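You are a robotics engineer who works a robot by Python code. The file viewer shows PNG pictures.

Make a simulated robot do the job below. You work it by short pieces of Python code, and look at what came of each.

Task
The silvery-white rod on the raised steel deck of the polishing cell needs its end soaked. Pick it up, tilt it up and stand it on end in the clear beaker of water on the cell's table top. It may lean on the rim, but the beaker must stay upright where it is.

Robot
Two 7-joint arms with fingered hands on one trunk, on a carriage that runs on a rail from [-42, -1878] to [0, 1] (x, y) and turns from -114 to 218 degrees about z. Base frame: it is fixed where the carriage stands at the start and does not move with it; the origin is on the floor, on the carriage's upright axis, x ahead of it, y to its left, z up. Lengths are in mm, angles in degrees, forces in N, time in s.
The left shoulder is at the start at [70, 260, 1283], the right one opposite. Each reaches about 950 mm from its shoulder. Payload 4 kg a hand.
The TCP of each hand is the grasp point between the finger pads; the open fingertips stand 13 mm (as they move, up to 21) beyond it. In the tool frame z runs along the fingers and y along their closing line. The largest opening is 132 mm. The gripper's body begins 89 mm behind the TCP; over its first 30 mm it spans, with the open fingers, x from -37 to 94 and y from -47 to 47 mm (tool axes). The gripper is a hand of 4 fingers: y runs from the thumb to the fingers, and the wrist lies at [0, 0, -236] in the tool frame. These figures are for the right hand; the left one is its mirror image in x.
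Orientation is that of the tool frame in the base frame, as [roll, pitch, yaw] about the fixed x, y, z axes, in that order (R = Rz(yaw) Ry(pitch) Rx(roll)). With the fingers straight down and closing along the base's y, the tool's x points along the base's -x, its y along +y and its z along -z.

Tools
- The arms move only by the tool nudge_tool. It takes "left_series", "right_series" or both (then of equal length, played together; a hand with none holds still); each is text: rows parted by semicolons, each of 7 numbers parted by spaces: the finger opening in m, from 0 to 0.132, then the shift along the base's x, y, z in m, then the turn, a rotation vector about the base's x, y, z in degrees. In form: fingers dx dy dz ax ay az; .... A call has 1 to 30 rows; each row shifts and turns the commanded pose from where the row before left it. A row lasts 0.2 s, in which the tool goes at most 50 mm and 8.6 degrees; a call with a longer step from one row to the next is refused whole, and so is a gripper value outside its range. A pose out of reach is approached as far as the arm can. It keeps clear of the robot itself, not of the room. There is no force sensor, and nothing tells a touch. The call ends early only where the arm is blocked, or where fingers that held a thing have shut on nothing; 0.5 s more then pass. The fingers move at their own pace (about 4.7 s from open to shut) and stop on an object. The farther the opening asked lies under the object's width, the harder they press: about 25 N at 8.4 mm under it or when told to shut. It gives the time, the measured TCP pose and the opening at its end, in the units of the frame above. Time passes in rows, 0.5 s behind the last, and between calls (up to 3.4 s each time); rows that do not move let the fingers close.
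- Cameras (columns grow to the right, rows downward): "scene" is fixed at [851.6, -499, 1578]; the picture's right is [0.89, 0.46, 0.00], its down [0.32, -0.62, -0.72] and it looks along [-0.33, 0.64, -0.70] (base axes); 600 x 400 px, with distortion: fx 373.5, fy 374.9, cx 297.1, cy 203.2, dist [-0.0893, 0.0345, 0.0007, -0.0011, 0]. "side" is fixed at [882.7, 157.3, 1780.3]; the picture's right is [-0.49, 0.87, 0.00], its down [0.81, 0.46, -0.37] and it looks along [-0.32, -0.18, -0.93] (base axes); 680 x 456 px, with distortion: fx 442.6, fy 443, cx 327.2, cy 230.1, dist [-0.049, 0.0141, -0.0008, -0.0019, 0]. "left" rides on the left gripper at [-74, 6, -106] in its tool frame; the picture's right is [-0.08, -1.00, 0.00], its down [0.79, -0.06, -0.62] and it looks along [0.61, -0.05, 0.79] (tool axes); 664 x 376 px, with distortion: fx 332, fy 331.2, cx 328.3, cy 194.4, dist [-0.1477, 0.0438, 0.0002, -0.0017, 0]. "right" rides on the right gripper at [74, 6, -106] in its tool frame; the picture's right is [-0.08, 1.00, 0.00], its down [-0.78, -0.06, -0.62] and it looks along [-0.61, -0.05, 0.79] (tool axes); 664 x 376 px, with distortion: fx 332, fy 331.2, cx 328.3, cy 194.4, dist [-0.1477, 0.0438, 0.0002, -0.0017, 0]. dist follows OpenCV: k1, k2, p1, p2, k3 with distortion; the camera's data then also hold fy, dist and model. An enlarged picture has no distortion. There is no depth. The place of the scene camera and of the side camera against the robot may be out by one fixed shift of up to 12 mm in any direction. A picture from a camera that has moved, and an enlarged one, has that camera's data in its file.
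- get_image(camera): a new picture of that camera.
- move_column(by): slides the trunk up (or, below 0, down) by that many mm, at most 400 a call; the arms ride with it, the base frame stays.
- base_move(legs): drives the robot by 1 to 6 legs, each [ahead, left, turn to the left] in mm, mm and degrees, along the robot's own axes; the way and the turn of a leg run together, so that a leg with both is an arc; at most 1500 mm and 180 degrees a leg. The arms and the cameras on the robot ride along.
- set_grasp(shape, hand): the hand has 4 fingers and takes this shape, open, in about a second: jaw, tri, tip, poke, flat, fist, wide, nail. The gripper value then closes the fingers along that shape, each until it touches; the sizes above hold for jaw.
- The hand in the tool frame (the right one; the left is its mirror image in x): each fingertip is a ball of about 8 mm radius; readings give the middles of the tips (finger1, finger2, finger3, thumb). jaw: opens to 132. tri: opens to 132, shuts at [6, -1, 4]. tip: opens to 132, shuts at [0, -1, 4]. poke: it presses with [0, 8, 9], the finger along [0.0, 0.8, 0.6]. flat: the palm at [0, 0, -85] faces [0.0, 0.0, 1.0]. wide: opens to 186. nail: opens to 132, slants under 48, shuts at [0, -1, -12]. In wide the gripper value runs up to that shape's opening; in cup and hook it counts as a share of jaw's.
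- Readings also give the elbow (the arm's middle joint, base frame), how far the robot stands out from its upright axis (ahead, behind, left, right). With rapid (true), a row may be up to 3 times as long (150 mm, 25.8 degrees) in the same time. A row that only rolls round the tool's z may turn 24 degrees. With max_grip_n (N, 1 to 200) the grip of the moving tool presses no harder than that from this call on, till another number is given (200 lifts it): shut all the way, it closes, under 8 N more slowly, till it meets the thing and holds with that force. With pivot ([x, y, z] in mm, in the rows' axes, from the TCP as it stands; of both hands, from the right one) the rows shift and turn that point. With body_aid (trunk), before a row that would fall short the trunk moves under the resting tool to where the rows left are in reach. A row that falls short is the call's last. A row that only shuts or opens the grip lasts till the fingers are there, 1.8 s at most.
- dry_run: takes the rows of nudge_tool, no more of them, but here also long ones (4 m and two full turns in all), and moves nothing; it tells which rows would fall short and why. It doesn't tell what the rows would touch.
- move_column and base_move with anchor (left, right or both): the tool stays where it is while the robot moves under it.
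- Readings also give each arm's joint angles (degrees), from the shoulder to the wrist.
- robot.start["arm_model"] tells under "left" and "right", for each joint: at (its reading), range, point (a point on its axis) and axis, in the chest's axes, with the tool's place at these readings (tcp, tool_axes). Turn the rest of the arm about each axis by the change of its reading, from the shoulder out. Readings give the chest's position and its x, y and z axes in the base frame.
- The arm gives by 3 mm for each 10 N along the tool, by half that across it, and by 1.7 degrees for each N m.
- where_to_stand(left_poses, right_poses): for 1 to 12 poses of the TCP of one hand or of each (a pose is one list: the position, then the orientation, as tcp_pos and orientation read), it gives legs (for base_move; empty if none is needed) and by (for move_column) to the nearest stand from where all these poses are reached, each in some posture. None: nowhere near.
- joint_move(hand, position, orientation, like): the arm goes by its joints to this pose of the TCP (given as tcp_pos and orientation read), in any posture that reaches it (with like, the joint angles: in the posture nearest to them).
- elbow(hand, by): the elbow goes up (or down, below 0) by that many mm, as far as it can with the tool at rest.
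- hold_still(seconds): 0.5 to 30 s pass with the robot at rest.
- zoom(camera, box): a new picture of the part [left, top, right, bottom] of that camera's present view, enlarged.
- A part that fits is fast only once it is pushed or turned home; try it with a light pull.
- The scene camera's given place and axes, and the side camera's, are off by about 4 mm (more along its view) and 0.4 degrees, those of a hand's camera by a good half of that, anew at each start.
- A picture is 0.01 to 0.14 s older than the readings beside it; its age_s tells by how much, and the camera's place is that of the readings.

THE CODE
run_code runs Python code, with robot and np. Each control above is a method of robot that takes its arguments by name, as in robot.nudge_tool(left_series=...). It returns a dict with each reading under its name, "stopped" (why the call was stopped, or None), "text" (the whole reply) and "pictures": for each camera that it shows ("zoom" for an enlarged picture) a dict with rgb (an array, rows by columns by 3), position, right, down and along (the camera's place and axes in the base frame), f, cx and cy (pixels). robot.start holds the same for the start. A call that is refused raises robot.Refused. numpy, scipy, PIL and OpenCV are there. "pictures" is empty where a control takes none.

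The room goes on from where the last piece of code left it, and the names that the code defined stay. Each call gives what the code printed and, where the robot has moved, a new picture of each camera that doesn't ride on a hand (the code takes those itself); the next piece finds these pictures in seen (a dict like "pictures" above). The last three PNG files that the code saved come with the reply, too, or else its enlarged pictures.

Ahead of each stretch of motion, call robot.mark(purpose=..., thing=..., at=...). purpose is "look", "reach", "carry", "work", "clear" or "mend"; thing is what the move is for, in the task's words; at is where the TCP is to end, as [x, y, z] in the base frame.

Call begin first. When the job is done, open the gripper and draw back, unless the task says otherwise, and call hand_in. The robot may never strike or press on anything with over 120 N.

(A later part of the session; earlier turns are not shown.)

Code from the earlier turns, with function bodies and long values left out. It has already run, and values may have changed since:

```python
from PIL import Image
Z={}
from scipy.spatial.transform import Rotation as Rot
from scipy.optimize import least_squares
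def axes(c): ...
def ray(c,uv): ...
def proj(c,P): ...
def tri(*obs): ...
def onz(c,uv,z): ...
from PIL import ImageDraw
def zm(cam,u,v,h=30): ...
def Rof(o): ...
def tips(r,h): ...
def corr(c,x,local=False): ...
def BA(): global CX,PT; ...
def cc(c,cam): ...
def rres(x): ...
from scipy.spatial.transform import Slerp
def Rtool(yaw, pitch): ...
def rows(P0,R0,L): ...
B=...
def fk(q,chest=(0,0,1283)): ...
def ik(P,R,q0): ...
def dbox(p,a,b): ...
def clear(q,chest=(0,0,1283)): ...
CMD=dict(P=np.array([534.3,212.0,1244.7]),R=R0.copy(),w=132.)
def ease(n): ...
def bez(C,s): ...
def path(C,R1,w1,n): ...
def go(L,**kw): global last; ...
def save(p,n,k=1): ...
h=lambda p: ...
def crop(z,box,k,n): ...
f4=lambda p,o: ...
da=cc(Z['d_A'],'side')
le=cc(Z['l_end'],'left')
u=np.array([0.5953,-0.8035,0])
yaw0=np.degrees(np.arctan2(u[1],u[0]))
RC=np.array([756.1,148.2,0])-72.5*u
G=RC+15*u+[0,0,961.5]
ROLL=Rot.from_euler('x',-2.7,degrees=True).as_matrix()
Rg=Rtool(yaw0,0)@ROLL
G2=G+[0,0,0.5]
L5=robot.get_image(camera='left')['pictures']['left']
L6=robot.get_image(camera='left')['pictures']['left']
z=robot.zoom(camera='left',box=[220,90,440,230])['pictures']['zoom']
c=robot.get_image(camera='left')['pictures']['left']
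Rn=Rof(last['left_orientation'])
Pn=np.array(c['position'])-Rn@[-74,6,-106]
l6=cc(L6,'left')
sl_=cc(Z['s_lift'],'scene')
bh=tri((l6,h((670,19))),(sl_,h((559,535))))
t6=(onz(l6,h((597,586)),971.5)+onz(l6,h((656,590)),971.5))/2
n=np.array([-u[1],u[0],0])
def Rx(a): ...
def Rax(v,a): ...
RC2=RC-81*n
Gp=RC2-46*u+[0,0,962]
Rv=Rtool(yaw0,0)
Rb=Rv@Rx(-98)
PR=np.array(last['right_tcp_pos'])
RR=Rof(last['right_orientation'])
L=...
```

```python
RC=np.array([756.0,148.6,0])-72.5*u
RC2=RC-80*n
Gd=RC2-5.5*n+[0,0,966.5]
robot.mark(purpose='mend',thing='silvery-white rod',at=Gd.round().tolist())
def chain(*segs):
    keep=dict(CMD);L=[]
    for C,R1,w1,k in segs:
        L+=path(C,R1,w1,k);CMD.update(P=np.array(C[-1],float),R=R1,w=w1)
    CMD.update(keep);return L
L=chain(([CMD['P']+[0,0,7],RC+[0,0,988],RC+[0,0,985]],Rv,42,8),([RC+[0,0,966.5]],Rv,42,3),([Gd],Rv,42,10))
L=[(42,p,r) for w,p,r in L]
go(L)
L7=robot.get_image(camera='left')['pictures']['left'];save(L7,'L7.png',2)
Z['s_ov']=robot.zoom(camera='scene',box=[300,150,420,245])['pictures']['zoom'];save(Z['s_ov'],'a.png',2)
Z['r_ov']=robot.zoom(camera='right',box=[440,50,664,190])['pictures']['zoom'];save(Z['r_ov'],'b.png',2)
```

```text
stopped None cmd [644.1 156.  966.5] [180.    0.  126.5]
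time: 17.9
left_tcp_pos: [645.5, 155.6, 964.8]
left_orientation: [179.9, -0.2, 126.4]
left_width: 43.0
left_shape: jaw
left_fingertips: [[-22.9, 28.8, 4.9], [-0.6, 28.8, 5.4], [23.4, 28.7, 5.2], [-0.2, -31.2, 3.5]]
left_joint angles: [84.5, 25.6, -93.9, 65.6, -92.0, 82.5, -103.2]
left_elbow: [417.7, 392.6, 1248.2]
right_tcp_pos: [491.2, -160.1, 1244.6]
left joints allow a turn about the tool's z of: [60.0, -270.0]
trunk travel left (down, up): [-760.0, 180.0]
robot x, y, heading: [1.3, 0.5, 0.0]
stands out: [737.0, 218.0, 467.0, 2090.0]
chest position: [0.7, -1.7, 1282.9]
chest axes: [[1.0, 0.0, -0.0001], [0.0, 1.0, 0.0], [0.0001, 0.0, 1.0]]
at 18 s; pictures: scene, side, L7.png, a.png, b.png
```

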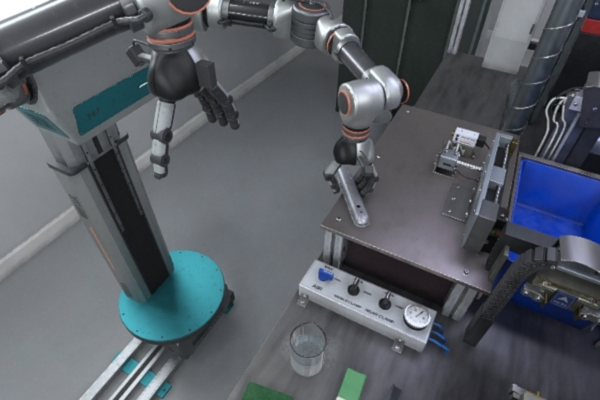

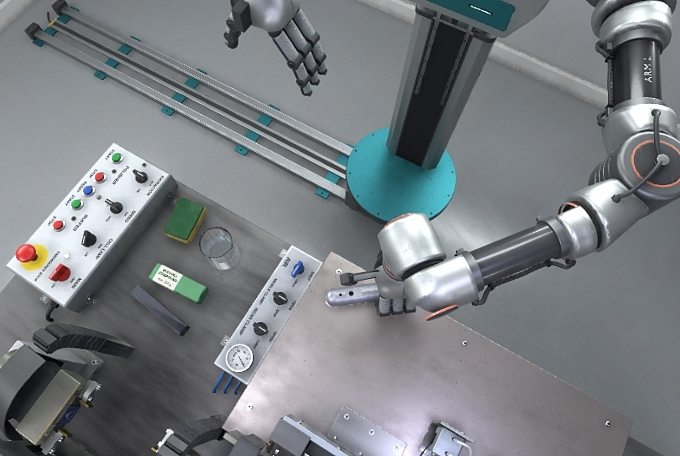

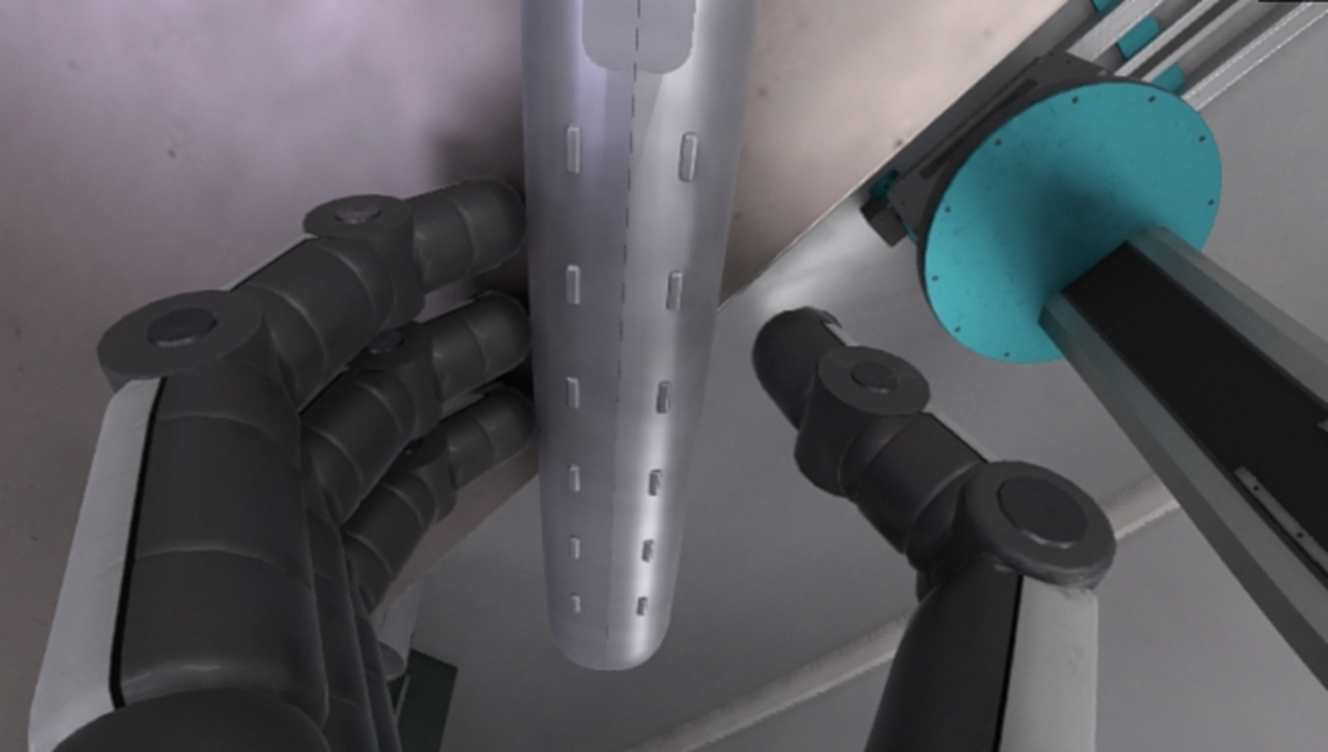

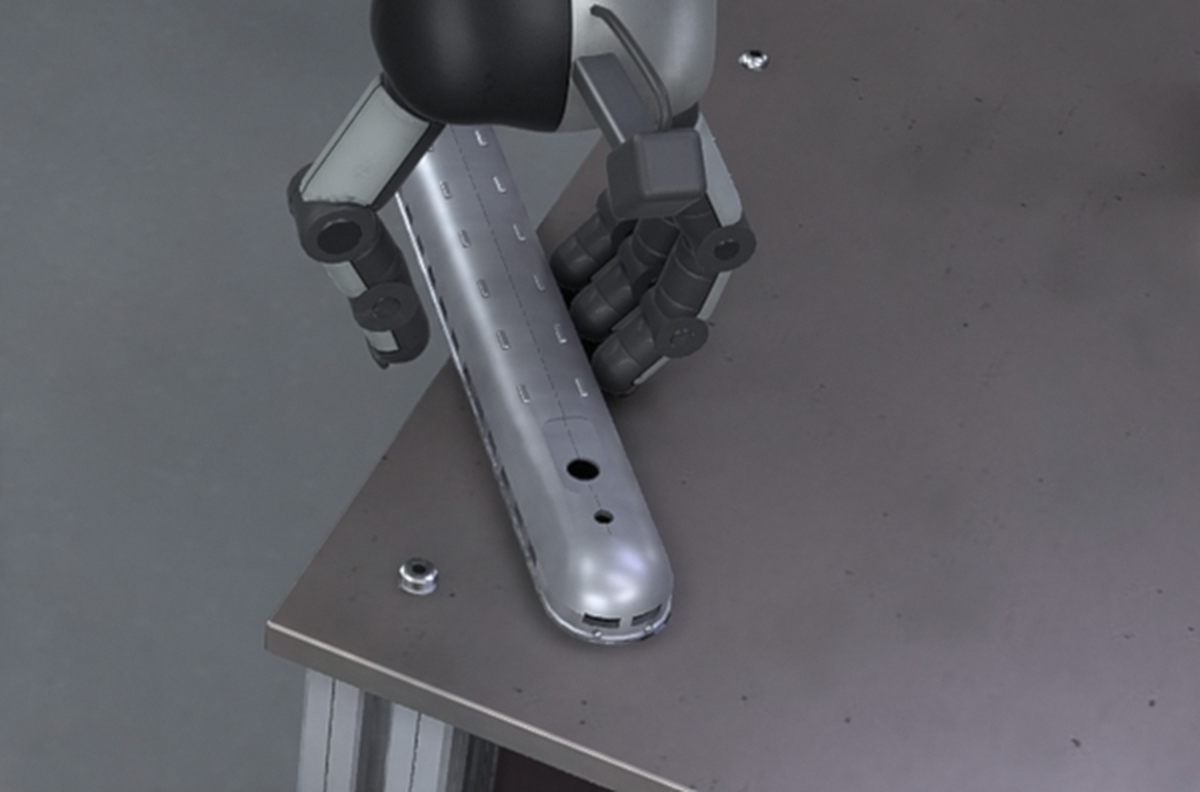

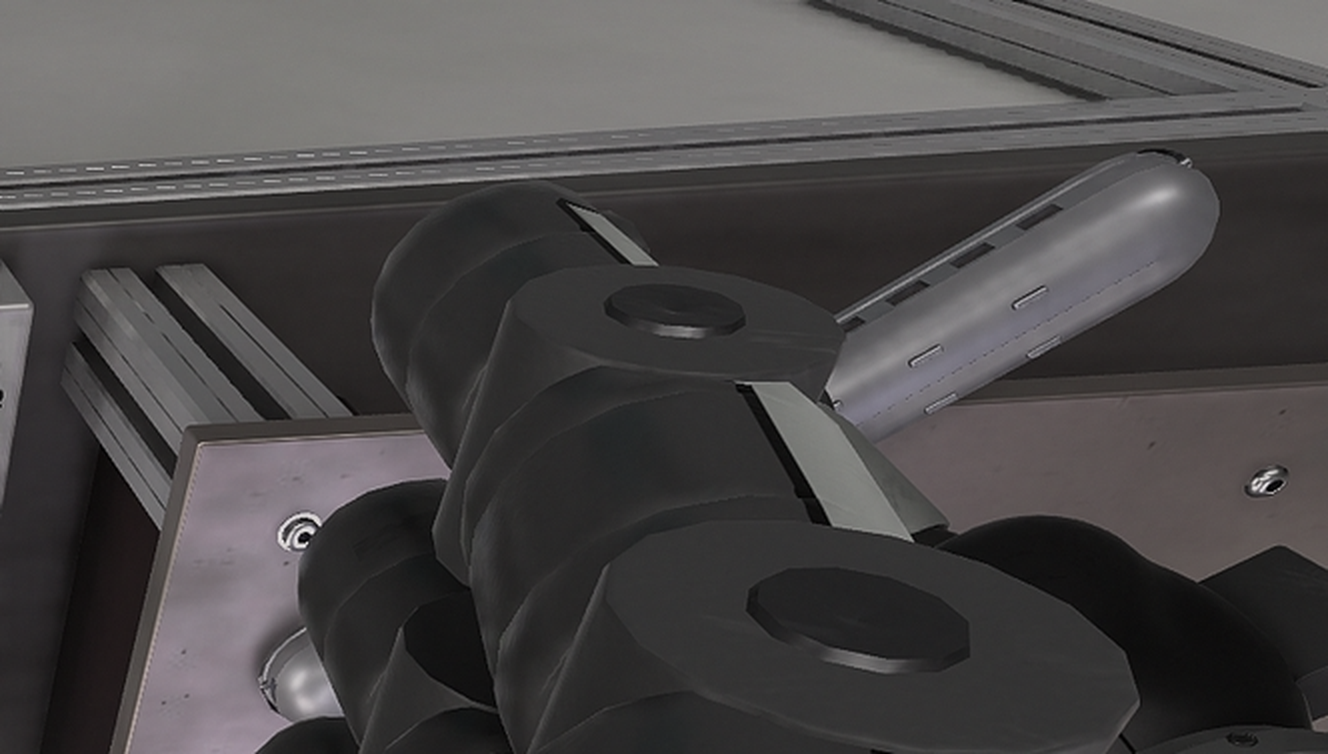

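```python
so=cc(Z['s_ov'],'scene');ro=cc(Z['r_ov'],'right');l7=cc(L7,'left')
bh=onz(so,h((582,469)),971.0);print('bh',bh)
t1=(onz(l7,h((573,149)),971.5)+onz(l7,h((688,157)),971.5))/2
t6=(onz(l7,h((576,604)),971.5)+onz(l7,h((643,606)),971.5))/2
t6r=(onz(ro,h((1030,298)),971.5)+onz(ro,h((1044,348)),971.5))/2
t1s=(onz(so,h((524,393)),971.2)+onz(so,h((581,387)),971.2))/2
t5s=(onz(so,h((446,189)),971.2)+onz(so,h((500,184)),971.2))/2
print(t1,t6,t6r,t1s,t5s)
for a,b in[(t1,t6),(bh,t5s),(bh,t6r)]:print(np.degrees(np.arctan2(*(a-b)[1::-1])))
print('t1a',tri((l7,h((688,157))),(so,h((524,393)))),'t5a',tri((l7,h((647,550))),(so,h((446,189))),(ro,h((926,356)))))
yaw0=-53.2;u=np.array([np.cos(np.radians(yaw0)),np.sin(np.radians(yaw0)),0]);n=np.array([-u[1],u[0],0])
RC=np.r_[bh[:2],0]-72.5*u;print('centre',RC)
Rv=Rtool(yaw0,0);Rb=Rv@Rx(-97)
Gp=RC-52*u+[0,0,961.5]-Rb@[0,-1,3];print(Gp)
CL=dict(CMD)
CR=dict(P=np.array([491.2,-160.4,1244.4]),R=Rof(last['right_orientation']),w=132.)
N=20
LL=chain(([CL['P']+4*n+[0,0,150],np.array([590,250,1190.])],CL['R'],42,11));LL+=[LL[-1]]*(N-11)
CMD=CR
PRE=Gp-52*n
LR=path([PRE-130*n+[0,0,10],PRE],Rb,52,N)
print(robot.dry_run(left_series=rows(CL['P'],CL['R'],LL),right_series=rows(CR['P'],CR['R'],LR))['text'])
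for a,b in list(zip(LL,LR))[1::2]:print(a[1].round(),b[1].round(),(b[1]+b[2]@[0,0,-236]).round())
print(max(np.linalg.norm(np.array(r.split()[4:],float)) for r in rows(CR['P'],CR['R'],LR).split(';')))
```

```text
bh [691.73317557 100.45015775 971.        ]
[672.9081175  126.48811994 971.5       ] [603.71563139 219.24888844 971.5       ] [606.47420715 218.54413303 971.5       ] [672.80069298 126.4445642  971.2       ] [617.90113719 200.33909656 971.2       ]
-53.279858027921
-53.530363654369225
-54.17227258929944
t1a (array([666. , 121.4, 971.3]), [0.1, 0.1]) t5a (array([612.2, 193.6, 973.1]), [0.5, 0.6, 0.2])
centre [648.30396468 158.50318214   0.        ]
[614.67286443 198.28453512 962.12693812]
right hand would fall short: row 8, 9, 10, 11, 12, 13, 14, 15, 16, 17, 18, 19 (row 8: joint 3, 7 at its end (1 is at the shoulder); short by 18.0 mm and 4.0 degrees; another posture of the arm reaches the last pose; with body_aid the robot looks for a place from which the rows are in reach)
left fingertips at the last pose, as now bent (base frame): [[628.0, 249.0, 1184.0], [614.0, 268.0, 1184.0], [601.0, 286.0, 1184.0], [566.0, 232.0, 1186.0]]
right fingertips at the last pose, as now bent (base frame): [[556.0, 183.0, 1036.0], [570.0, 164.0, 1036.0], [584.0, 146.0, 1036.0], [584.0, 174.0, 888.0]]
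[ 644.  158. 1000.] [ 489. -136. 1218.] [ 480. -154. 1453.]
[ 640.  167. 1055.] [ 488.  -97. 1177.] [ 461. -144. 1406.]
[ 629.  187. 1111.] [ 488.  -50. 1128.] [ 438. -132. 1344.]
[ 611.  215. 1156.] [ 4.92e+02 -1.00e+00  1.08e+03] [ 413. -117. 1270.]
[ 595.  242. 1183.] [ 501.   46. 1038.] [ 392.  -97. 1191.]
[ 590.  250. 1190.] [ 514.   87. 1005.] [ 377.  -72. 1113.]
[ 590.  250. 1190.] [530. 120. 982.] [ 372.  -44. 1045.]
[ 590.  250. 1190.] [548. 143. 969.] [373. -14. 990.]
[ 590.  250. 1190.] [563. 159. 964.] [380.  11. 953.]
[ 590.  250. 1190.] [573. 167. 962.] [385.  27. 933.]
7.226241900185738
at 18 s; pictures: scene, side
```

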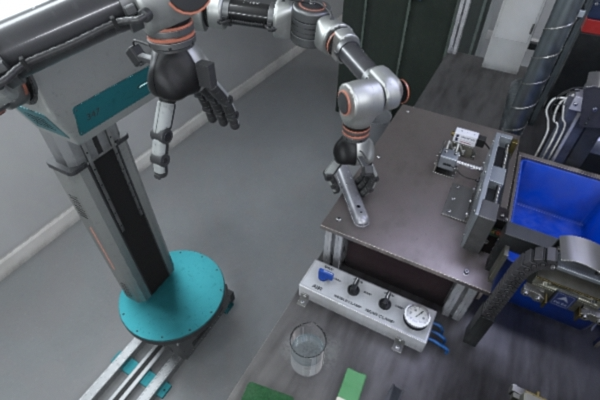

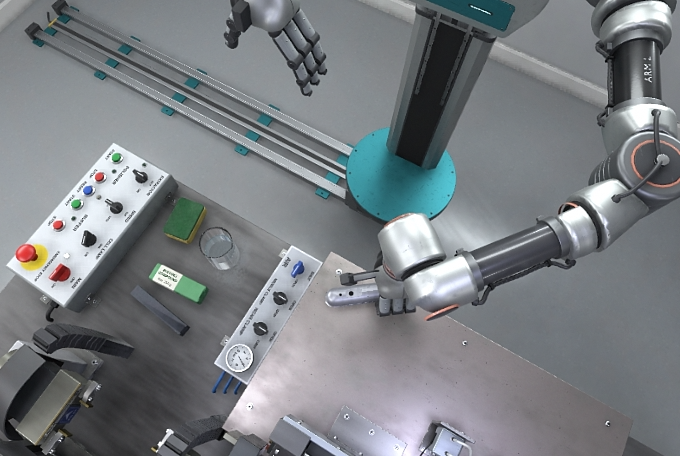

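```python
AM=robot.start['arm_model']['right'];lo,hi=np.array(AM['range']).T
qR=np.array(last['right_joint angles'])
def swivel(q):
    _,_,p,_=fk(q);a=p[5]-p[1];a/=np.linalg.norm(a);e=p[3]-p[1];e-=a*(e@a)
    dn=np.array([0,0,-1.]);dn-=a*(dn@a);dn/=np.linalg.norm(dn);return np.degrees(np.arctan2(e@np.cross(dn,a),e@dn))
def iks(P,R,sw,q0):
    def f(q):
        p,r,_,_=fk(q);return np.r_[p-P,5*Rot.from_matrix(r@R.T).as_rotvec(degrees=True),0.002*(q-q0),swivel(q)-sw]
    s=least_squares(f,q0);return s.x,s.cost
def final(hd,a=66):
    Rf=Rax([0,0,1],hd-(yaw0+90))@Rax(n,a)@Rb;l=np.array([-np.sin(np.radians(hd)),np.cos(np.radians(hd)),0]);return Rf,l
print('now',qR,swivel(qR))
for name,P,R in [('grasp',Gp,Rb)]+[('bk%d'%hd,B+42*final(hd)[1]+[0,0,965],final(hd)[0]) for hd in (37,20,0)]:
    for sw in (30,50,70,90,110):
        o=[]
        for q0 in ([60,0,-70,70,0,40,100],[60,0,-70,70,0,-40,0]):
            q,c=iks(P,R,sw,np.array(q0,float));q=(q+180)%360-180;o.append(q.round().astype(int).tolist())
        print(name,sw,o[0],o[1][4:],fk(q)[2][3].round())
```

```text
now [112.5  36.4 -89.9  95.  -70.6 101.6 150.6] 92.39239741831717
grasp 30 [27, -1, -59, 66, -109, -22, 132] [-109, -22, 132] [ 254. -225.  960.]
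grasp 50 [39, 2, -81, 65, -86, -36, 129] [-86, -36, 129] [ 307. -246.  994.]
grasp 70 [50, 3, -101, 66, -70, -49, 132] [-70, -49, 132] [ 354. -248. 1041.]
grasp 90 [62, 0, -120, 67, -55, -60, 139] [-55, -60, 139] [ 391. -232. 1094.]
grasp 110 [72, -6, -138, 69, -41, -70, 148] [-41, -70, 148] [ 413. -198. 1148.]
bk37 30 [11, 22, -28, 88, -24, 7, 115] [-24, 7, 115] [ 166. -386.  944.]
bk37 50 [12, 26, -32, 97, 20, 0, 75] [20, 0, 75] [ 169. -409.  954.]
bk37 70 [29, 43, -51, 103, 125, 15, -10] [125, 15, -10] [ 227. -499. 1041.]
bk37 90 [48, 48, -80, 104, 117, 32, 10] [117, 32, 10] [ 276. -518. 1106.]
bk37 110 [68, 46, -109, 104, 119, 47, 21] [119, 47, 21] [ 328. -507. 1170.]
bk20 30 [13, 19, -26, 84, -98, -10, -173] [-98, -10, -173] [ 175. -370.  941.]
bk20 50 [22, 30, -48, 84, -82, -26, -173] [-82, -26, -173] [ 214. -430.  982.]
bk20 70 [36, 38, -72, 84, -72, -41, -167] [-72, -41, -167] [ 263. -467. 1038.]
bk20 90 [54, 40, -100, 85, -62, -54, -159] [-62, -54, -159] [ 315. -477. 1101.]
bk20 110 [71, 36, -127, 86, -51, -66, -149] [-51, -66, -149] [ 364. -458. 1164.]
bk0 30 [20, 15, -43, 79, -75, -44, 166] [127, 44, -46] [ 206. -343.  945.]
bk0 50 [30, 24, -63, 80, -63, -57, 173] [130, 57, -33] [ 255. -394.  986.]
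bk0 70 [45, 29, -86, 82, -51, -69, -178] [136, 69, -22] [ 307. -420. 1042.]
bk0 90 [60, 28, -111, 84, -38, -80, -168] [144, 80, -10] [ 358. -419. 1105.]
bk0 110 [74, 23, -133, 86, -25, -88, -155] [155, 88, 3] [ 401. -391. 1168.]
at 18 s; pictures: none, as the robot has not moved
```

```python
PRE=Gp-60*n
for sw in (45,60,75):
    qB,c=iks(PRE,Rb,sw,np.array([39,2,-81,65,94,36,-51.]));print(sw,qB.round(1),round(c,2))
    for s in np.linspace(0,1,11):
        q=qR+(qB-qR)*s;P,R,p,a=fk(q)
        pts=np.array([[0,-85,13],[-31,82,13],[31,82,13],[94,6,-106]])@R.T+P
        print('  ',P.round(),'z',R[:,2].round(2),'y',R[:,1].round(2),'maxx',pts[:,0].max().round(),'minz',pts[:,2].min().round(),'W',p[5].round())
```

```text
45 [ 30.8  10.7 -71.2 100.2 123.8  36.9 -96.4] 0.01
   [ 492. -160. 1245.] z [ 0. -0. -1.] y [ 0.  1. -0.] maxx 523.0 minz 1232.0 W [ 491. -160. 1481.]
   [ 422.  -87. 1237.] z [-0.37  0.24 -0.9 ] y [-0.43  0.82  0.39] maxx 453.0 minz 1192.0 W [ 508. -144. 1450.]
   [ 369.  -34. 1269.] z [-0.68  0.41 -0.61] y [-0.5   0.35  0.8 ] maxx 402.0 minz 1194.0 W [ 530. -132. 1412.]
   [ 353.    0. 1323.] z [-0.84  0.51 -0.18] y [-0.32 -0.21  0.92] maxx 399.0 minz 1242.0 W [ 552. -120. 1365.]
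   [ 382.   18. 1374.] z [-0.8   0.53  0.28] y [-0.16 -0.64  0.75] maxx 411.0 minz 1292.0 W [ 570. -108. 1307.]
   [ 448.   26. 1394.] z [-0.56  0.5   0.66] y [-0.19 -0.85  0.49] maxx 457.0 minz 1274.0 W [ 579.  -94. 1238.]
   [ 530.   33. 1369.] z [-0.18  0.46  0.87] y [-0.37 -0.85  0.37] maxx 559.0 minz 1249.0 W [ 572.  -76. 1163.]
   [ 602.   47. 1294.] z [0.23 0.43 0.87] y [-0.51 -0.71  0.49] maxx 649.0 minz 1200.0 W [ 547.  -54. 1088.]
   [ 639.   74. 1184.] z [0.57 0.44 0.69] y [-0.49 -0.5   0.72] maxx 688.0 minz 1122.0 W [ 504.  -30. 1020.]
   [ 627.  113. 1064.] z [0.77 0.5  0.41] y [-0.31 -0.28  0.91] maxx 663.0 minz 992.0 W [446.  -4. 967.]
   [567. 162. 962.] z [0.79 0.59 0.12] y [-0.1  -0.07  0.99] maxx 588.0 minz 879.0 W [379.  22. 933.]
60 [ 41.2  11.9 -84.  100.1 125.1  47.6 -87. ] 0.01
   [ 492. -160. 1245.] z [ 0. -0. -1.] y [ 0.  1. -0.] maxx 523.0 minz 1232.0 W [ 491. -160. 1481.]
   [ 421.  -94. 1236.] z [-0.37  0.21 -0.91] y [-0.41  0.84  0.36] maxx 451.0 minz 1194.0 W [ 508. -144. 1450.]
   [ 367.  -45. 1265.] z [-0.69  0.36 -0.63] y [-0.49  0.41  0.77] maxx 400.0 minz 1191.0 W [ 529. -131. 1413.]
   [ 348.  -11. 1315.] z [-0.86  0.45 -0.22] y [-0.31 -0.11  0.95] maxx 399.0 minz 1232.0 W [ 552. -118. 1368.]
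   [ 370.   10. 1363.] z [-0.84  0.49  0.22] y [-0.11 -0.56  0.82] maxx 410.0 minz 1295.0 W [ 570. -105. 1311.]
   [ 429.   24. 1387.] z [-0.63  0.48  0.61] y [-0.08 -0.82  0.56] maxx 438.0 minz 1273.0 W [ 579.  -89. 1243.]
   [ 507.   37. 1369.] z [-0.28  0.46  0.85] y [-0.24 -0.89  0.4 ] maxx 524.0 minz 1249.0 W [ 573.  -71. 1169.]
   [ 580.   55. 1304.] z [0.13 0.44 0.89] y [-0.42 -0.79  0.45] maxx 617.0 minz 1206.0 W [ 549.  -50. 1095.]
   [ 624.   82. 1201.] z [0.5  0.46 0.74] y [-0.45 -0.59  0.67] maxx 669.0 minz 1134.0 W [ 506.  -26. 1026.]
   [ 621.  118. 1078.] z [0.73 0.51 0.45] y [-0.32 -0.34  0.89] maxx 657.0 minz 1009.0 W [448.  -2. 971.]
   [567. 162. 962.] z [0.79 0.59 0.12] y [-0.1  -0.07  0.99] maxx 588.0 minz 879.0 W [379.  22. 933.]
75 [ 51.6  10.8 -96.5  99.7 128.2  57.7 -78.7] 0.01
   [ 492. -160. 1245.] z [ 0. -0. -1.] y [ 0.  1. -0.] maxx 523.0 minz 1232.0 W [ 491. -160. 1481.]
   [ 419. -100. 1236.] z [-0.38  0.18 -0.91] y [-0.4   0.85  0.34] maxx 449.0 minz 1196.0 W [ 508. -143. 1451.]
   [ 364.  -53. 1263.] z [-0.7   0.31 -0.64] y [-0.48  0.46  0.75] maxx 396.0 minz 1191.0 W [ 529. -127. 1415.]
   [ 342.  -20. 1310.] z [-0.88  0.39 -0.25] y [-0.29 -0.03  0.96] maxx 399.0 minz 1226.0 W [ 551. -113. 1370.]
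   [ 360.    5. 1358.] z [-0.88  0.43  0.18] y [-0.05 -0.48  0.88] maxx 410.0 minz 1286.0 W [ 569.  -97. 1314.]
   [ 414.   24. 1383.] z [-0.69  0.44  0.57] y [ 0.03 -0.78  0.63] maxx 429.0 minz 1277.0 W [ 578.  -79. 1248.]
   [ 488.   44. 1370.] z [-0.36  0.44  0.82] y [-0.1  -0.9   0.43] maxx 504.0 minz 1252.0 W [ 572.  -60. 1175.]
   [ 561.   66. 1312.] z [0.05 0.45 0.89] y [-0.3  -0.85  0.44] maxx 587.0 minz 1211.0 W [ 549.  -40. 1101.]
   [ 609.   94. 1213.] z [0.43 0.48 0.77] y [-0.39 -0.66  0.64] maxx 648.0 minz 1145.0 W [ 507.  -19. 1032.]
   [ 614.  127. 1089.] z [0.7  0.53 0.48] y [-0.31 -0.39  0.87] maxx 649.0 minz 1021.0 W [449.   2. 974.]
   [567. 162. 962.] z [0.79 0.59 0.12] y [-0.1  -0.07  0.99] maxx 588.0 minz 879.0 W [379.  22. 933.]
at 18 s; pictures: none, as the robot has not moved
```

```python
for dz in (0,-150):
  for hd in (10,0,-10,-20,-30):
    Rf,l=final(hd)
    for zz in (1070,965):
        o=[]
        for sw in (10,30,50,70):
            q,c=iks(B+42*l+[0,0,zz-dz],Rf,sw,np.array([30,24,-63,80,-63,-57,160.]));o.append(q[4:].round().astype(int).tolist())
        print(dz,hd,zz,o)
for sw in (30,50):
    qA,c=iks(PRE,Rb,sw,np.array([39,2,-81,65,-60,-36,100.]));print(sw,qA.round(1),round(c,2))
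    for s in np.linspace(0,1,11):
        q=qR+(qA-qR)*s;P,R,p,a=fk(q)
        pts=np.array([[0,-85,13],[-31,82,13],[31,82,13],[94,6,-106]])@R.T+P
        print('  ',P.round(),'z',R[:,2].round(2),'y',R[:,1].round(2),'maxx',pts[:,0].max().round(),'minz',pts[:,2].min().round(),'W',p[5].round())
```

```text
0 10 1070 [[-47, -28, 120], [-51, -38, 140], [-50, -49, 156], [-45, -59, 171]]
0 10 965 [[-95, -13, 168], [-80, -29, 170], [-70, -43, 177], [-60, -56, 185]]
0 0 1070 [[-61, -38, 132], [-56, -51, 145], [-49, -63, 157], [-41, -73, 169]]
0 0 965 [[-89, -29, 163], [-75, -44, 166], [-63, -57, 173], [-51, -69, 182]]
0 -10 1070 [[-70, -49, 139], [-60, -62, 147], [-49, -75, 157], [-36, -85, 169]]
0 -10 965 [[-88, -43, 163], [-73, -57, 166], [-58, -70, 172], [-43, -81, 181]]
0 -20 1070 [[-75, -59, 144], [-61, -73, 150], [-47, -85, 158], [-32, -95, 170]]
0 -20 965 [[-88, -56, 164], [-70, -69, 166], [-53, -81, 172], [-36, -90, 181]]
0 -30 1070 [[-79, -69, 148], [-62, -82, 153], [-45, -94, 160], [-26, -103, 171]]
0 -30 965 [[-88, -67, 166], [-67, -79, 169], [-47, -89, 174], [-28, -97, 183]]
-150 10 1070 [[-25, -52, 97], [-27, -56, 117], [-27, -61, 137], [-25, -67, 155]]
-150 10 965 [[-37, -35, 110], [-42, -43, 132], [-42, -52, 149], [-39, -61, 165]]
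-150 0 1070 [[-40, -56, 106], [-37, -65, 123], [-31, -73, 139], [-24, -80, 155]]
-150 0 965 [[-53, -43, 122], [-50, -54, 137], [-44, -65, 151], [-36, -75, 165]]
-150 -10 1070 [[-52, -61, 114], [-44, -73, 127], [-35, -83, 140], [-24, -91, 155]]
-150 -10 965 [[-63, -52, 130], [-55, -65, 140], [-44, -77, 152], [-33, -87, 165]]
-150 -20 1070 [[-62, -68, 121], [-50, -81, 130], [-37, -92, 142], [-23, -100, 156]]
-150 -20 965 [[-71, -61, 136], [-58, -75, 143], [-44, -87, 153], [-29, -97, 165]]
-150 -30 1070 [[-70, -74, 127], [-55, -88, 134], [-39, -99, 144], [-21, -108, 157]]
-150 -30 965 [[-76, -71, 141], [-60, -84, 146], [-43, -96, 155], [-25, -105, 167]]
30 [ 22.1   5.9 -63.2  78.1 -98.6 -25.3 120.8] 0.01
   [ 492. -160. 1245.] z [ 0. -0. -1.] y [ 0.  1. -0.] maxx 523.0 minz 1232.0 W [ 491. -160. 1481.]
   [ 519.  -93. 1195.] z [ 0.02  0.2  -0.98] y [-0.07  0.98  0.2 ] maxx 545.0 minz 1165.0 W [ 515. -139. 1426.]
   [ 538.  -26. 1152.] z [ 0.03  0.4  -0.92] y [-0.12  0.91  0.39] maxx 559.0 minz 1106.0 W [ 532. -120. 1368.]
   [ 550.   37. 1116.] z [ 0.04  0.58 -0.81] y [-0.15  0.81  0.57] maxx 569.0 minz 1057.0 W [ 540. -100. 1309.]
   [ 557.   93. 1089.] z [ 0.07  0.74 -0.67] y [-0.15  0.67  0.72] maxx 576.0 minz 1019.0 W [ 540.  -81. 1248.]
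   [ 563.  139. 1069.] z [ 0.13  0.85 -0.51] y [-0.14  0.52  0.84] maxx 583.0 minz 991.0 W [ 531.  -63. 1188.]
   [ 568.  172. 1052.] z [ 0.22  0.92 -0.33] y [-0.13  0.36  0.92] maxx 591.0 minz 969.0 W [ 515.  -45. 1130.]
   [ 573.  191. 1036.] z [ 0.35  0.92 -0.16] y [-0.11  0.21  0.97] maxx 597.0 minz 951.0 W [ 491.  -27. 1074.]
   [ 576.  195. 1017.] z [ 0.49  0.87 -0.02] y [-0.1   0.08  0.99] maxx 601.0 minz 932.0 W [ 460.  -10. 1023.]
   [576. 185. 993.] z [0.65 0.76 0.07] y [-0.1  -0.01  1.  ] maxx 599.0 minz 909.0 W [422.   6. 975.]
   [567. 162. 962.] z [0.79 0.59 0.12] y [-0.1  -0.07  0.99] maxx 588.0 minz 879.0 W [379.  22. 933.]
50 [ 35.2   9.8 -83.4  78.1 -81.4 -40.4 120.8] 0.0
   [ 492. -160. 1245.] z [ 0. -0. -1.] y [ 0.  1. -0.] maxx 523.0 minz 1232.0 W [ 491. -160. 1481.]
   [ 519.  -93. 1195.] z [ 0.01  0.21 -0.98] y [-0.06  0.98  0.21] maxx 545.0 minz 1165.0 W [ 517. -142. 1427.]
   [ 538.  -27. 1153.] z [ 0.02  0.41 -0.91] y [-0.09  0.91  0.41] maxx 562.0 minz 1106.0 W [ 534. -124. 1368.]
   [ 553.   33. 1118.] z [ 0.04  0.59 -0.8 ] y [-0.11  0.8   0.59] maxx 575.0 minz 1058.0 W [ 543. -107. 1308.]
   [ 563.   87. 1090.] z [ 0.08  0.74 -0.67] y [-0.11  0.67  0.73] maxx 586.0 minz 1019.0 W [ 543.  -89. 1247.]
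   [ 571.  131. 1067.] z [ 0.15  0.85 -0.5 ] y [-0.1   0.52  0.85] maxx 596.0 minz 988.0 W [ 535.  -70. 1186.]
   [ 578.  163. 1048.] z [ 0.25  0.91 -0.34] y [-0.08  0.37  0.93] maxx 604.0 minz 965.0 W [ 519.  -52. 1127.]
   [ 582.  182. 1030.] z [ 0.37  0.91 -0.18] y [-0.08  0.22  0.97] maxx 609.0 minz 945.0 W [ 494.  -34. 1072.]
   [ 583.  188. 1010.] z [ 0.51  0.86 -0.04] y [-0.08  0.09  0.99] maxx 610.0 minz 925.0 W [ 462.  -15. 1020.]
   [579. 181. 988.] z [0.66 0.75 0.06] y [-0.08 -0.01  1.  ] maxx 604.0 minz 904.0 W [423.   3. 974.]
   [567. 162. 962.] z [0.79 0.59 0.12] y [-0.1  -0.07  0.99] maxx 588.0 minz 879.0 W [379.  22. 933.]
at 18 s; pictures: none, as the robot has not moved
```

```python
N=20
CMD=CL
LL=chain(([CL['P']+4*n+[0,0,170],np.array([560,330,1200.])],CL['R'],42,11))
CMD=CR
def pad(L,k):return L+[L[-1]]*(k-len(L))
def appr(sw,mix):
    qA,c=iks(PRE,Rb,sw,np.array([39,2,-81,65,-60,-36,100.]))
    st=path([PRE],Rb,52,N);out=[]
    for i,s in enumerate(ease(N)):
        P,R,_,_=fk(qR+(qA-qR)*s);R=Slerp([0,1],Rot.from_matrix([st[i][2],R]))(mix).as_matrix()
        out.append((max(52,132-5.5*(i+1)),st[i][1]*(1-mix)+P*mix,R))
    out[-1]=(52,PRE,Rb);return out
for sw,mix in((40,1),(40,.5),(40,0)):
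    LR=appr(sw,mix)
    for hd,a in((0,66),(0,74),(0,90),(15,70)):
        Rf,l=final(hd,a)
        T=LR+[(52,Gp,Rb),(52,Gp+[0,0,50],Rb),(52,B+55*l+[0,0,1080],Rf),(52,B+42*l+[0,0,962],Rf),(52,B+42*l+[0,0,962]-100*Rf[:,2],Rf)]
        print(sw,mix,hd,a,robot.dry_run(left_series=rows(CL['P'],CL['R'],pad(LL,len(T))),right_series=rows(CR['P'],CR['R'],T))['text'].split('\nleft fingertips')[0])
```

```text
40 1 0 66 every row is in reach
40 1 0 74 every row is in reach
40 1 0 90 right hand would fall short: row 24 (row 24: joint 7 at its end (1 is at the shoulder); short by 7.0 mm and 0.0 degrees; another posture of the arm reaches the last pose; with body_aid the robot looks for a place from which the rows are in reach)
40 1 15 70 every row is in reach
40 0.5 0 66 every row is in reach
40 0.5 0 74 every row is in reach
40 0.5 0 90 right hand would fall short: row 24 (row 24: joint 7 at its end (1 is at the shoulder); short by 6.0 mm and 0.0 degrees; another posture of the arm reaches the last pose; with body_aid the robot looks for a place from which the rows are in reach)
40 0.5 15 70 every row is in reach
40 0 0 66 right hand would fall short: row 9, 10, 11, 12, 13, 14, 15, 16, 17, 18, 19, 20, 21, 22, 23 (row 9: joint 3, 7 at its end (1 is at the shoulder); short by 7.0 mm and 2.0 degrees; another posture of the arm reaches the last pose; with body_aid the robot looks for a place from which the rows are in reach)
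40 0 0 74 right hand would fall short: row 9, 10, 11, 12, 13, 14, 15, 16, 17, 18, 19, 20, 21, 22, 23 (row 9: joint 3, 7 at its end (1 is at the shoulder); short by 7.0 mm and 2.0 degrees; another posture of the arm reaches the last pose; with body_aid the robot looks for a place from which the rows are in reach)
40 0 0 90 right hand would fall short: row 9, 10, 11, 12, 13, 14, 15, 16, 17, 18, 19, 20, 21, 22, 23, 24 (row 9: joint 3, 7 at its end (1 is at the shoulder); short by 7.0 mm and 2.0 degrees; another posture of the arm reaches the last pose; with body_aid the robot looks for a place from which the rows are in reach)
40 0 15 70 right hand would fall short: row 9, 10, 11, 12, 13, 14, 15, 16, 17, 18, 19, 20, 21, 22, 23 (row 9: joint 3, 7 at its end (1 is at the shoulder); short by 7.0 mm and 2.0 degrees; another posture of the arm reaches the last pose; with body_aid the robot looks for a place from which the rows are in reach)
at 18 s; pictures: scene, side
```

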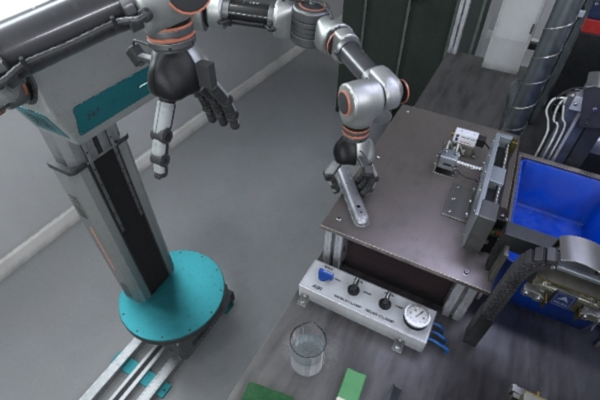

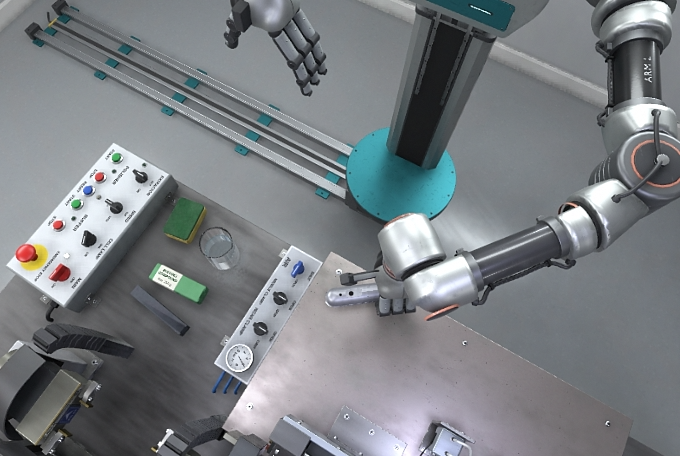

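```python
LR=appr(40,.55)
def drod(p):
    d=p-RC;return dbox(np.array([d@u,d@n,p[2]]),(-121,-18.5,951),(121,18.5,972))
def hp(w,P,R,sg=1):
    y=w/2+9;return np.array([[0,-y,4],[23,y,5],[-23,y,5],[0,-y-15,-30],[23,y+20,-15],[-23,y+20,-15],[sg*84,6,-106],[0,0,-110],[0,0,-236]])@R.T+P
for a,b in zip(pad(LL,N),LR):
    A=hp(*a,-1);Bp=hp(*b)
    print(b[1].round(),round(min(drod(p) for p in Bp)-10),round(min(dbox(p,(630,22,800),(990,640,951)) for p in Bp)-10),round(np.linalg.norm(A[:,None]-Bp[None],axis=2).min()))
print(max(np.linalg.norm(np.array(r.split()[4:],float)) for r in rows(CR['P'],CR['R'],LR).split(';')))
```

```text
[ 496. -150. 1236.] 337 310 252
[ 501. -135. 1224.] 323 297 238
[ 508. -115. 1209.] 305 282 228
[ 515.  -92. 1192.] 285 264 208
[ 522.  -66. 1174.] 264 247 187
[ 528.  -38. 1155.] 241 220 171
[ 534.   -8. 1136.] 219 184 166
[ 540.   21. 1117.] 195 153 175
[ 545.   48. 1100.] 163 129 186
[ 550.   74. 1084.] 134 112 196
[ 554.   97. 1068.] 108 97 200
[ 558.  116. 1054.] 85 84 194
[ 562.  131. 1039.] 66 72 193
[ 565.  143. 1025.] 50 62 195
[ 567.  151. 1012.] 39 54 200
[569. 157. 999.] 33 48 206
[569. 160. 987.] 29 46 213
[568. 161. 976.] 28 46 221
[568. 162. 968.] 30 46 227
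[567. 162. 962.] 33 47 232
7.779278501249329
at 18 s; pictures: none, as the robot has not moved
```

```python
robot.mark(purpose='reach',thing='silvery-white rod',at=Gp.round().tolist())
last=robot.nudge_tool(left_series=rows(CL['P'],CL['R'],pad(LL,N)),right_series=rows(CR['P'],CR['R'],LR))
print(last['text'])
CR.update(P=PRE.copy(),R=Rb,w=52.);CMD=CR
print(PRE,Rot.from_matrix(Rb).as_euler('xyz',degrees=True))
R1=robot.get_image(camera='right')['pictures']['right'];save(R1,'R1.png',2);pre=last
Z['d_ov']=robot.zoom(camera='side',box=[315,220,475,330])['pictures']['zoom'];save(Z['d_ov'],'a.png',2)
Z['s_ov2']=robot.zoom(camera='scene',box=[255,135,405,235])['pictures']['zoom'];save(Z['s_ov2'],'b.png',2)
```

```text
time: 22.4
left_tcp_pos: [560.6, 331.1, 1196.3]
left_orientation: [-179.9, -0.2, 126.5]
left_width: 43.0
left_shape: jaw
left_fingertips: [[-22.9, 28.8, 4.9], [-0.6, 28.8, 5.4], [23.4, 28.7, 5.2], [-0.2, -31.2, 3.5]]
left_joint angles: [104.4, 52.2, -87.6, 84.9, -82.4, 104.7, -109.8]
left_elbow: [313.5, 536.7, 1346.6]
right_tcp_pos: [566.1, 162.3, 964.7]
right_orientation: [83.1, 0.2, 127.1]
right_width: 51.5
right_shape: jaw
right_fingertips: [[23.1, 34.0, 4.5], [-0.5, 33.8, 4.9], [-22.8, 33.6, 5.2], [0.3, -35.3, 3.6]]
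right_joint angles: [9.5, -2.0, -38.1, 85.1, -153.7, -3.4, 157.7]
right_elbow: [153.5, -229.5, 918.6]
left joints allow a turn about the tool's z of: [60.0, -280.0]
right joints allow a turn about the tool's z of: [50.0, -340.0]
trunk travel left (down, up): [-760.0, 180.0]
robot x, y, heading: [1.3, 0.5, 0.0]
stands out: [648.0, 218.0, 607.0, 2090.0]
chest position: [0.6, -1.7, 1283.0]
chest axes: [[1.0, 0.0, -0.0001], [0.0, 1.0, 0.0001], [0.0001, -0.0001, 1.0]]
[566.62898217 162.34311921 962.12693812] [ 83.    0.  126.8]
at 22 s; pictures: scene, side, R1.png, a.png, b.png
```

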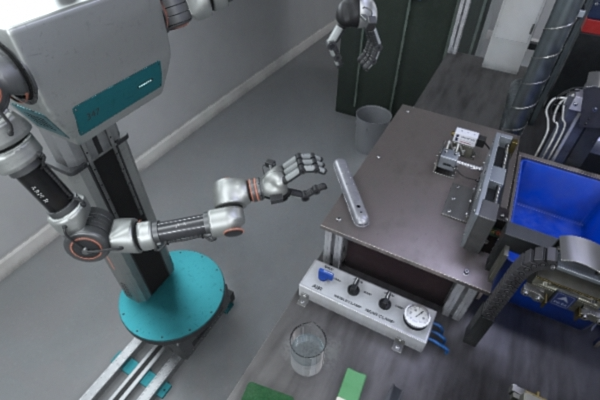

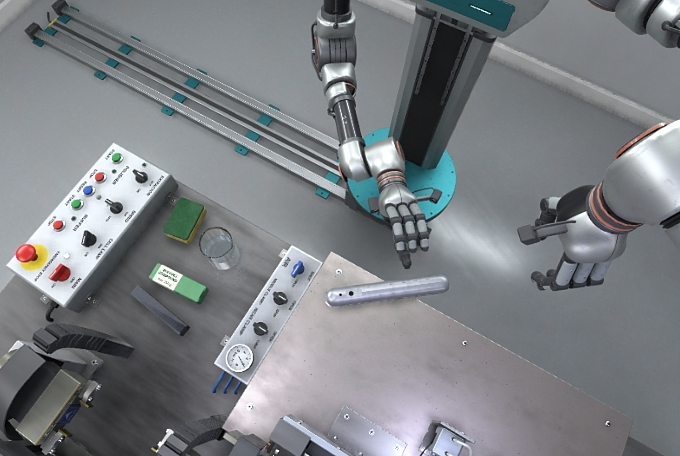

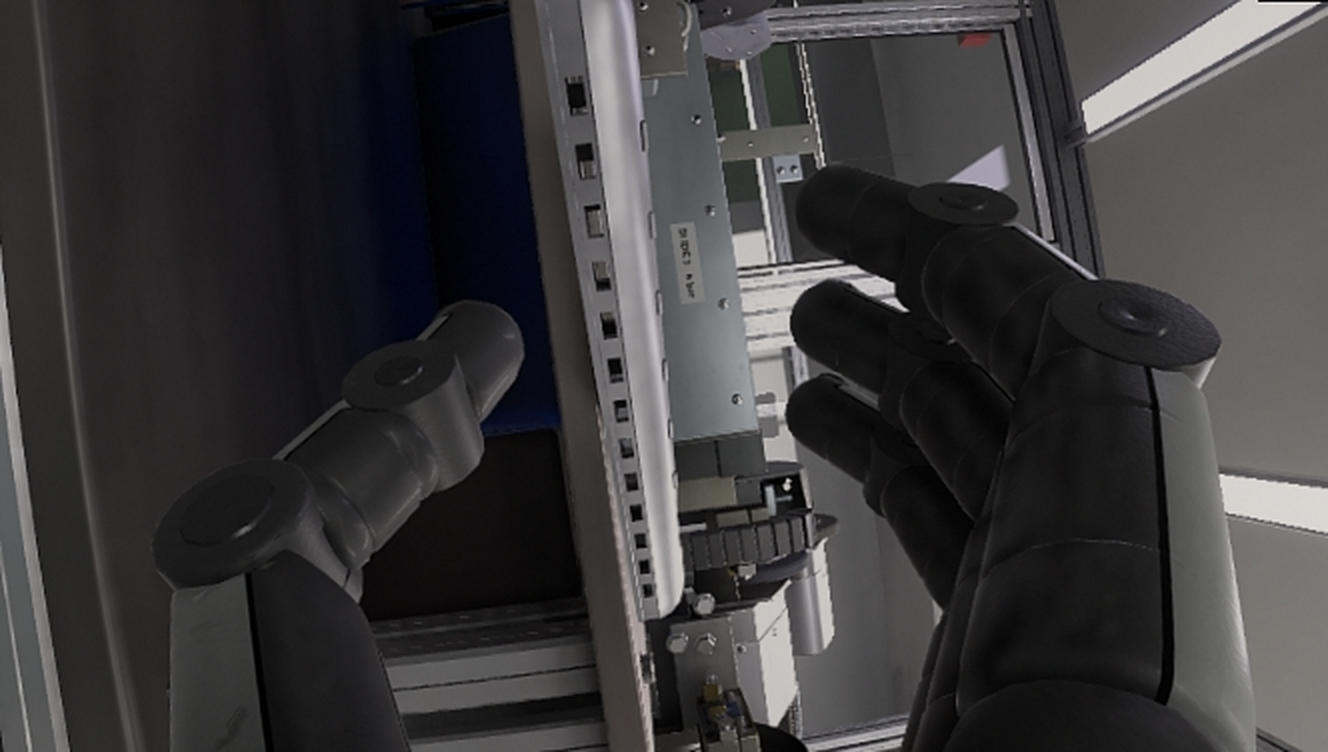

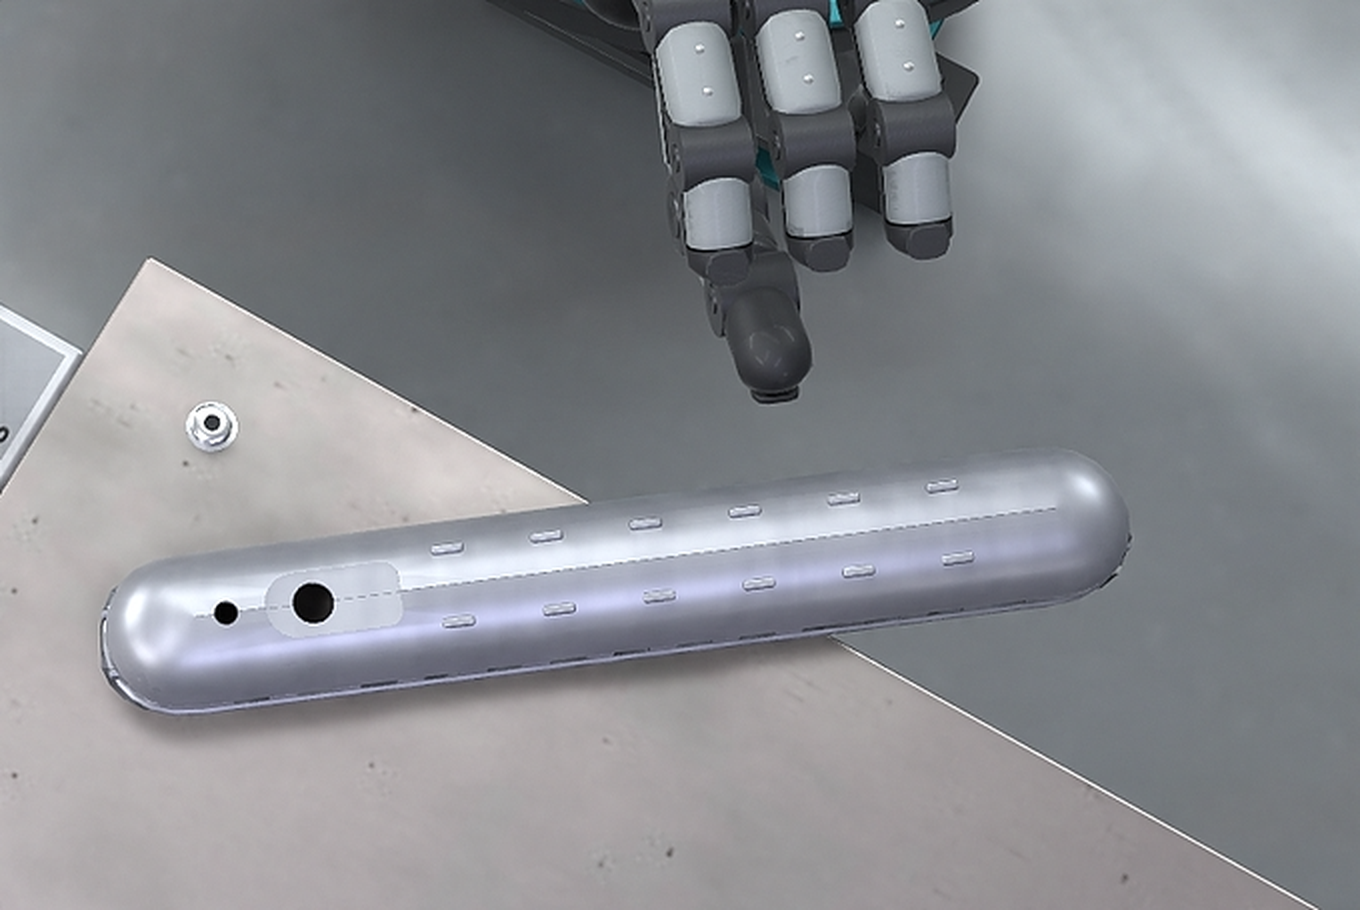

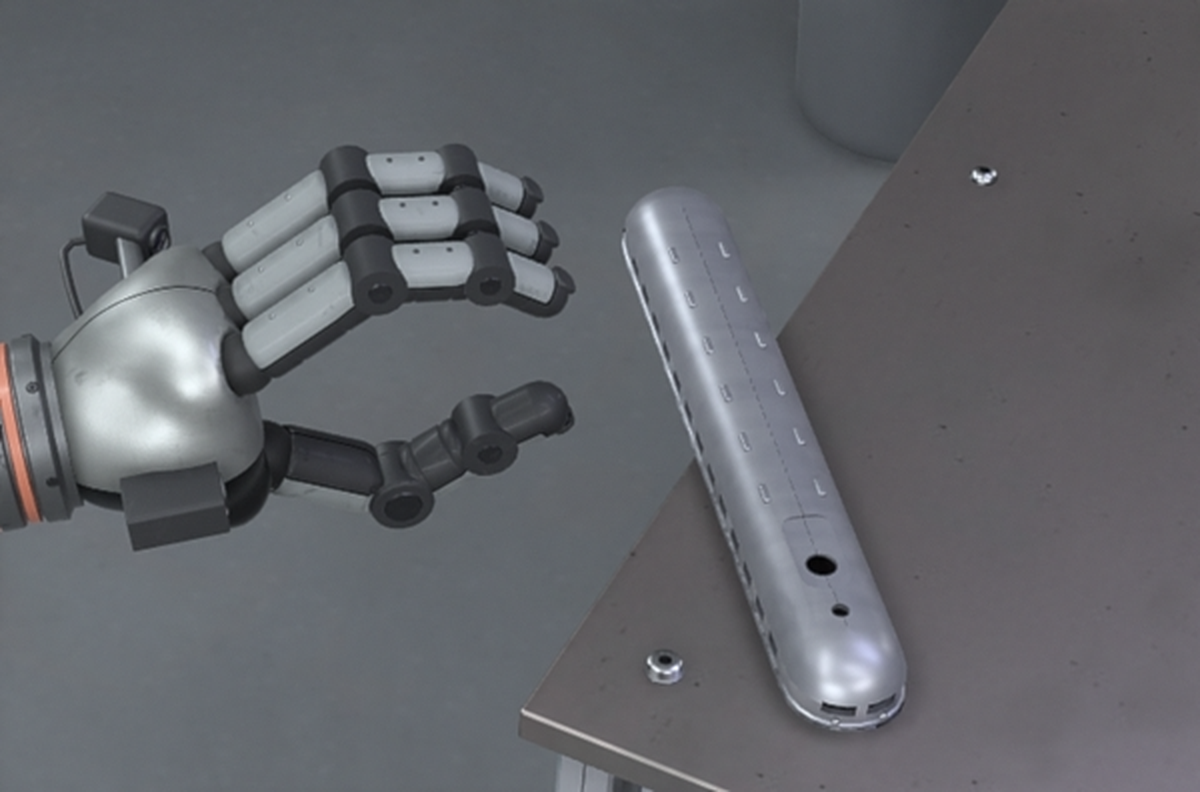

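```python
do=cc(Z['d_ov'],'side');so=cc(Z['s_ov2'],'scene');r1=cc(R1,'right')
T=tips(last,'right');print(T.round(1))
print('cam tcp',np.array(R1['position'])-Rof(last['right_orientation'])@[74,6,-106])
th=tri((do,h((774,356))),(so,h((544,405))));print('thumb',th)
F={}
for k,a,b in [('bh',(313,602),(821,565)),('sh',(226,612),(840,610)),('t1a',(447,548),(764,493)),('t1b',(458,621),(820,486)),('t6a',(942,485),(674,255)),('t6b',(958,558),(725,249)),('t4a',(745,511),(708,345)),('t4b',(759,583),(761,339))]:
    F[k]=tri((do,h(a)),(so,h(b)))[0];d=F[k]-RC;print(k,F[k],round(d@u,1),round(d@n,1))
for k,a in [('e1',(101,640)),('e2',(1132,540))]:
    d=onz(do,h(a),953)-RC;print(k,round(d@u,1),round(d@n,1))
print('edge',onz(do,h((585,500)),951),onz(do,h((835,638)),951))
def overlay(z,cam,pts,rad,name,lines=()):
    im=Image.fromarray(z['rgb']);im=im.resize((im.width*2,im.height*2),Image.LANCZOS);dr=ImageDraw.Draw(im);c=cc(z,cam)
    for P in pts:
        a,b=proj(c,P)[0]*2+.5;rr=2*rad*c['f']/((P-c['position'])@c['along']);dr.ellipse((a-rr,b-rr,a+rr,b+rr),outline='red')
    for Ln in lines: dr.line([tuple(p) for p in proj(c,Ln)*2+.5],fill='lime')
    im.save(name)
ln=[np.array([RC+s*u+o*n+[0,0,z] for s in np.linspace(-100,100,20)]) for o,z in((0,972),(-18.5,951.3))]
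overlay(R1,'right',T,8,'a.png',ln);overlay(Z['d_ov'],'side',T,8,'b.png',ln);overlay(Z['s_ov2'],'scene',T,8,'c.png',ln)
```

```text
[[552.4 181.1 998.9]
 [567.  162.5 998.8]
 [580.7 144.9 998.8]
 [572.2 167.2 930.1]]
cam tcp [566.52933674 162.60977509 964.33622778]
thumb (array([573.9, 167.5, 932.1]), [0.2, 0.2])
bh [691.8 100.8 970.7] 72.3 0.3
sh [703.6  84.8 971.9] 92.1 0.1
t1a [665.7 121.5 970.8] 40.1 -8.2
t1b [679.7 131.5 971.5] 40.4 9.0
t6a [597.1 213.8 970.9] -75.0 -7.9
t6b [611.  224.1 971.2] -74.9 9.4
t4a [624.6 177.  970.8] -29.0 -7.9
t4b [638.4 187.1 971.2] -28.8 9.2
e1 120.5 -1.5
e2 -121.1 6.5
edge [634.25678334 143.66246718 951.        ] [635.33131889 208.84474146 951.        ]
at 22 s; pictures: a.png, b.png, c.png
```

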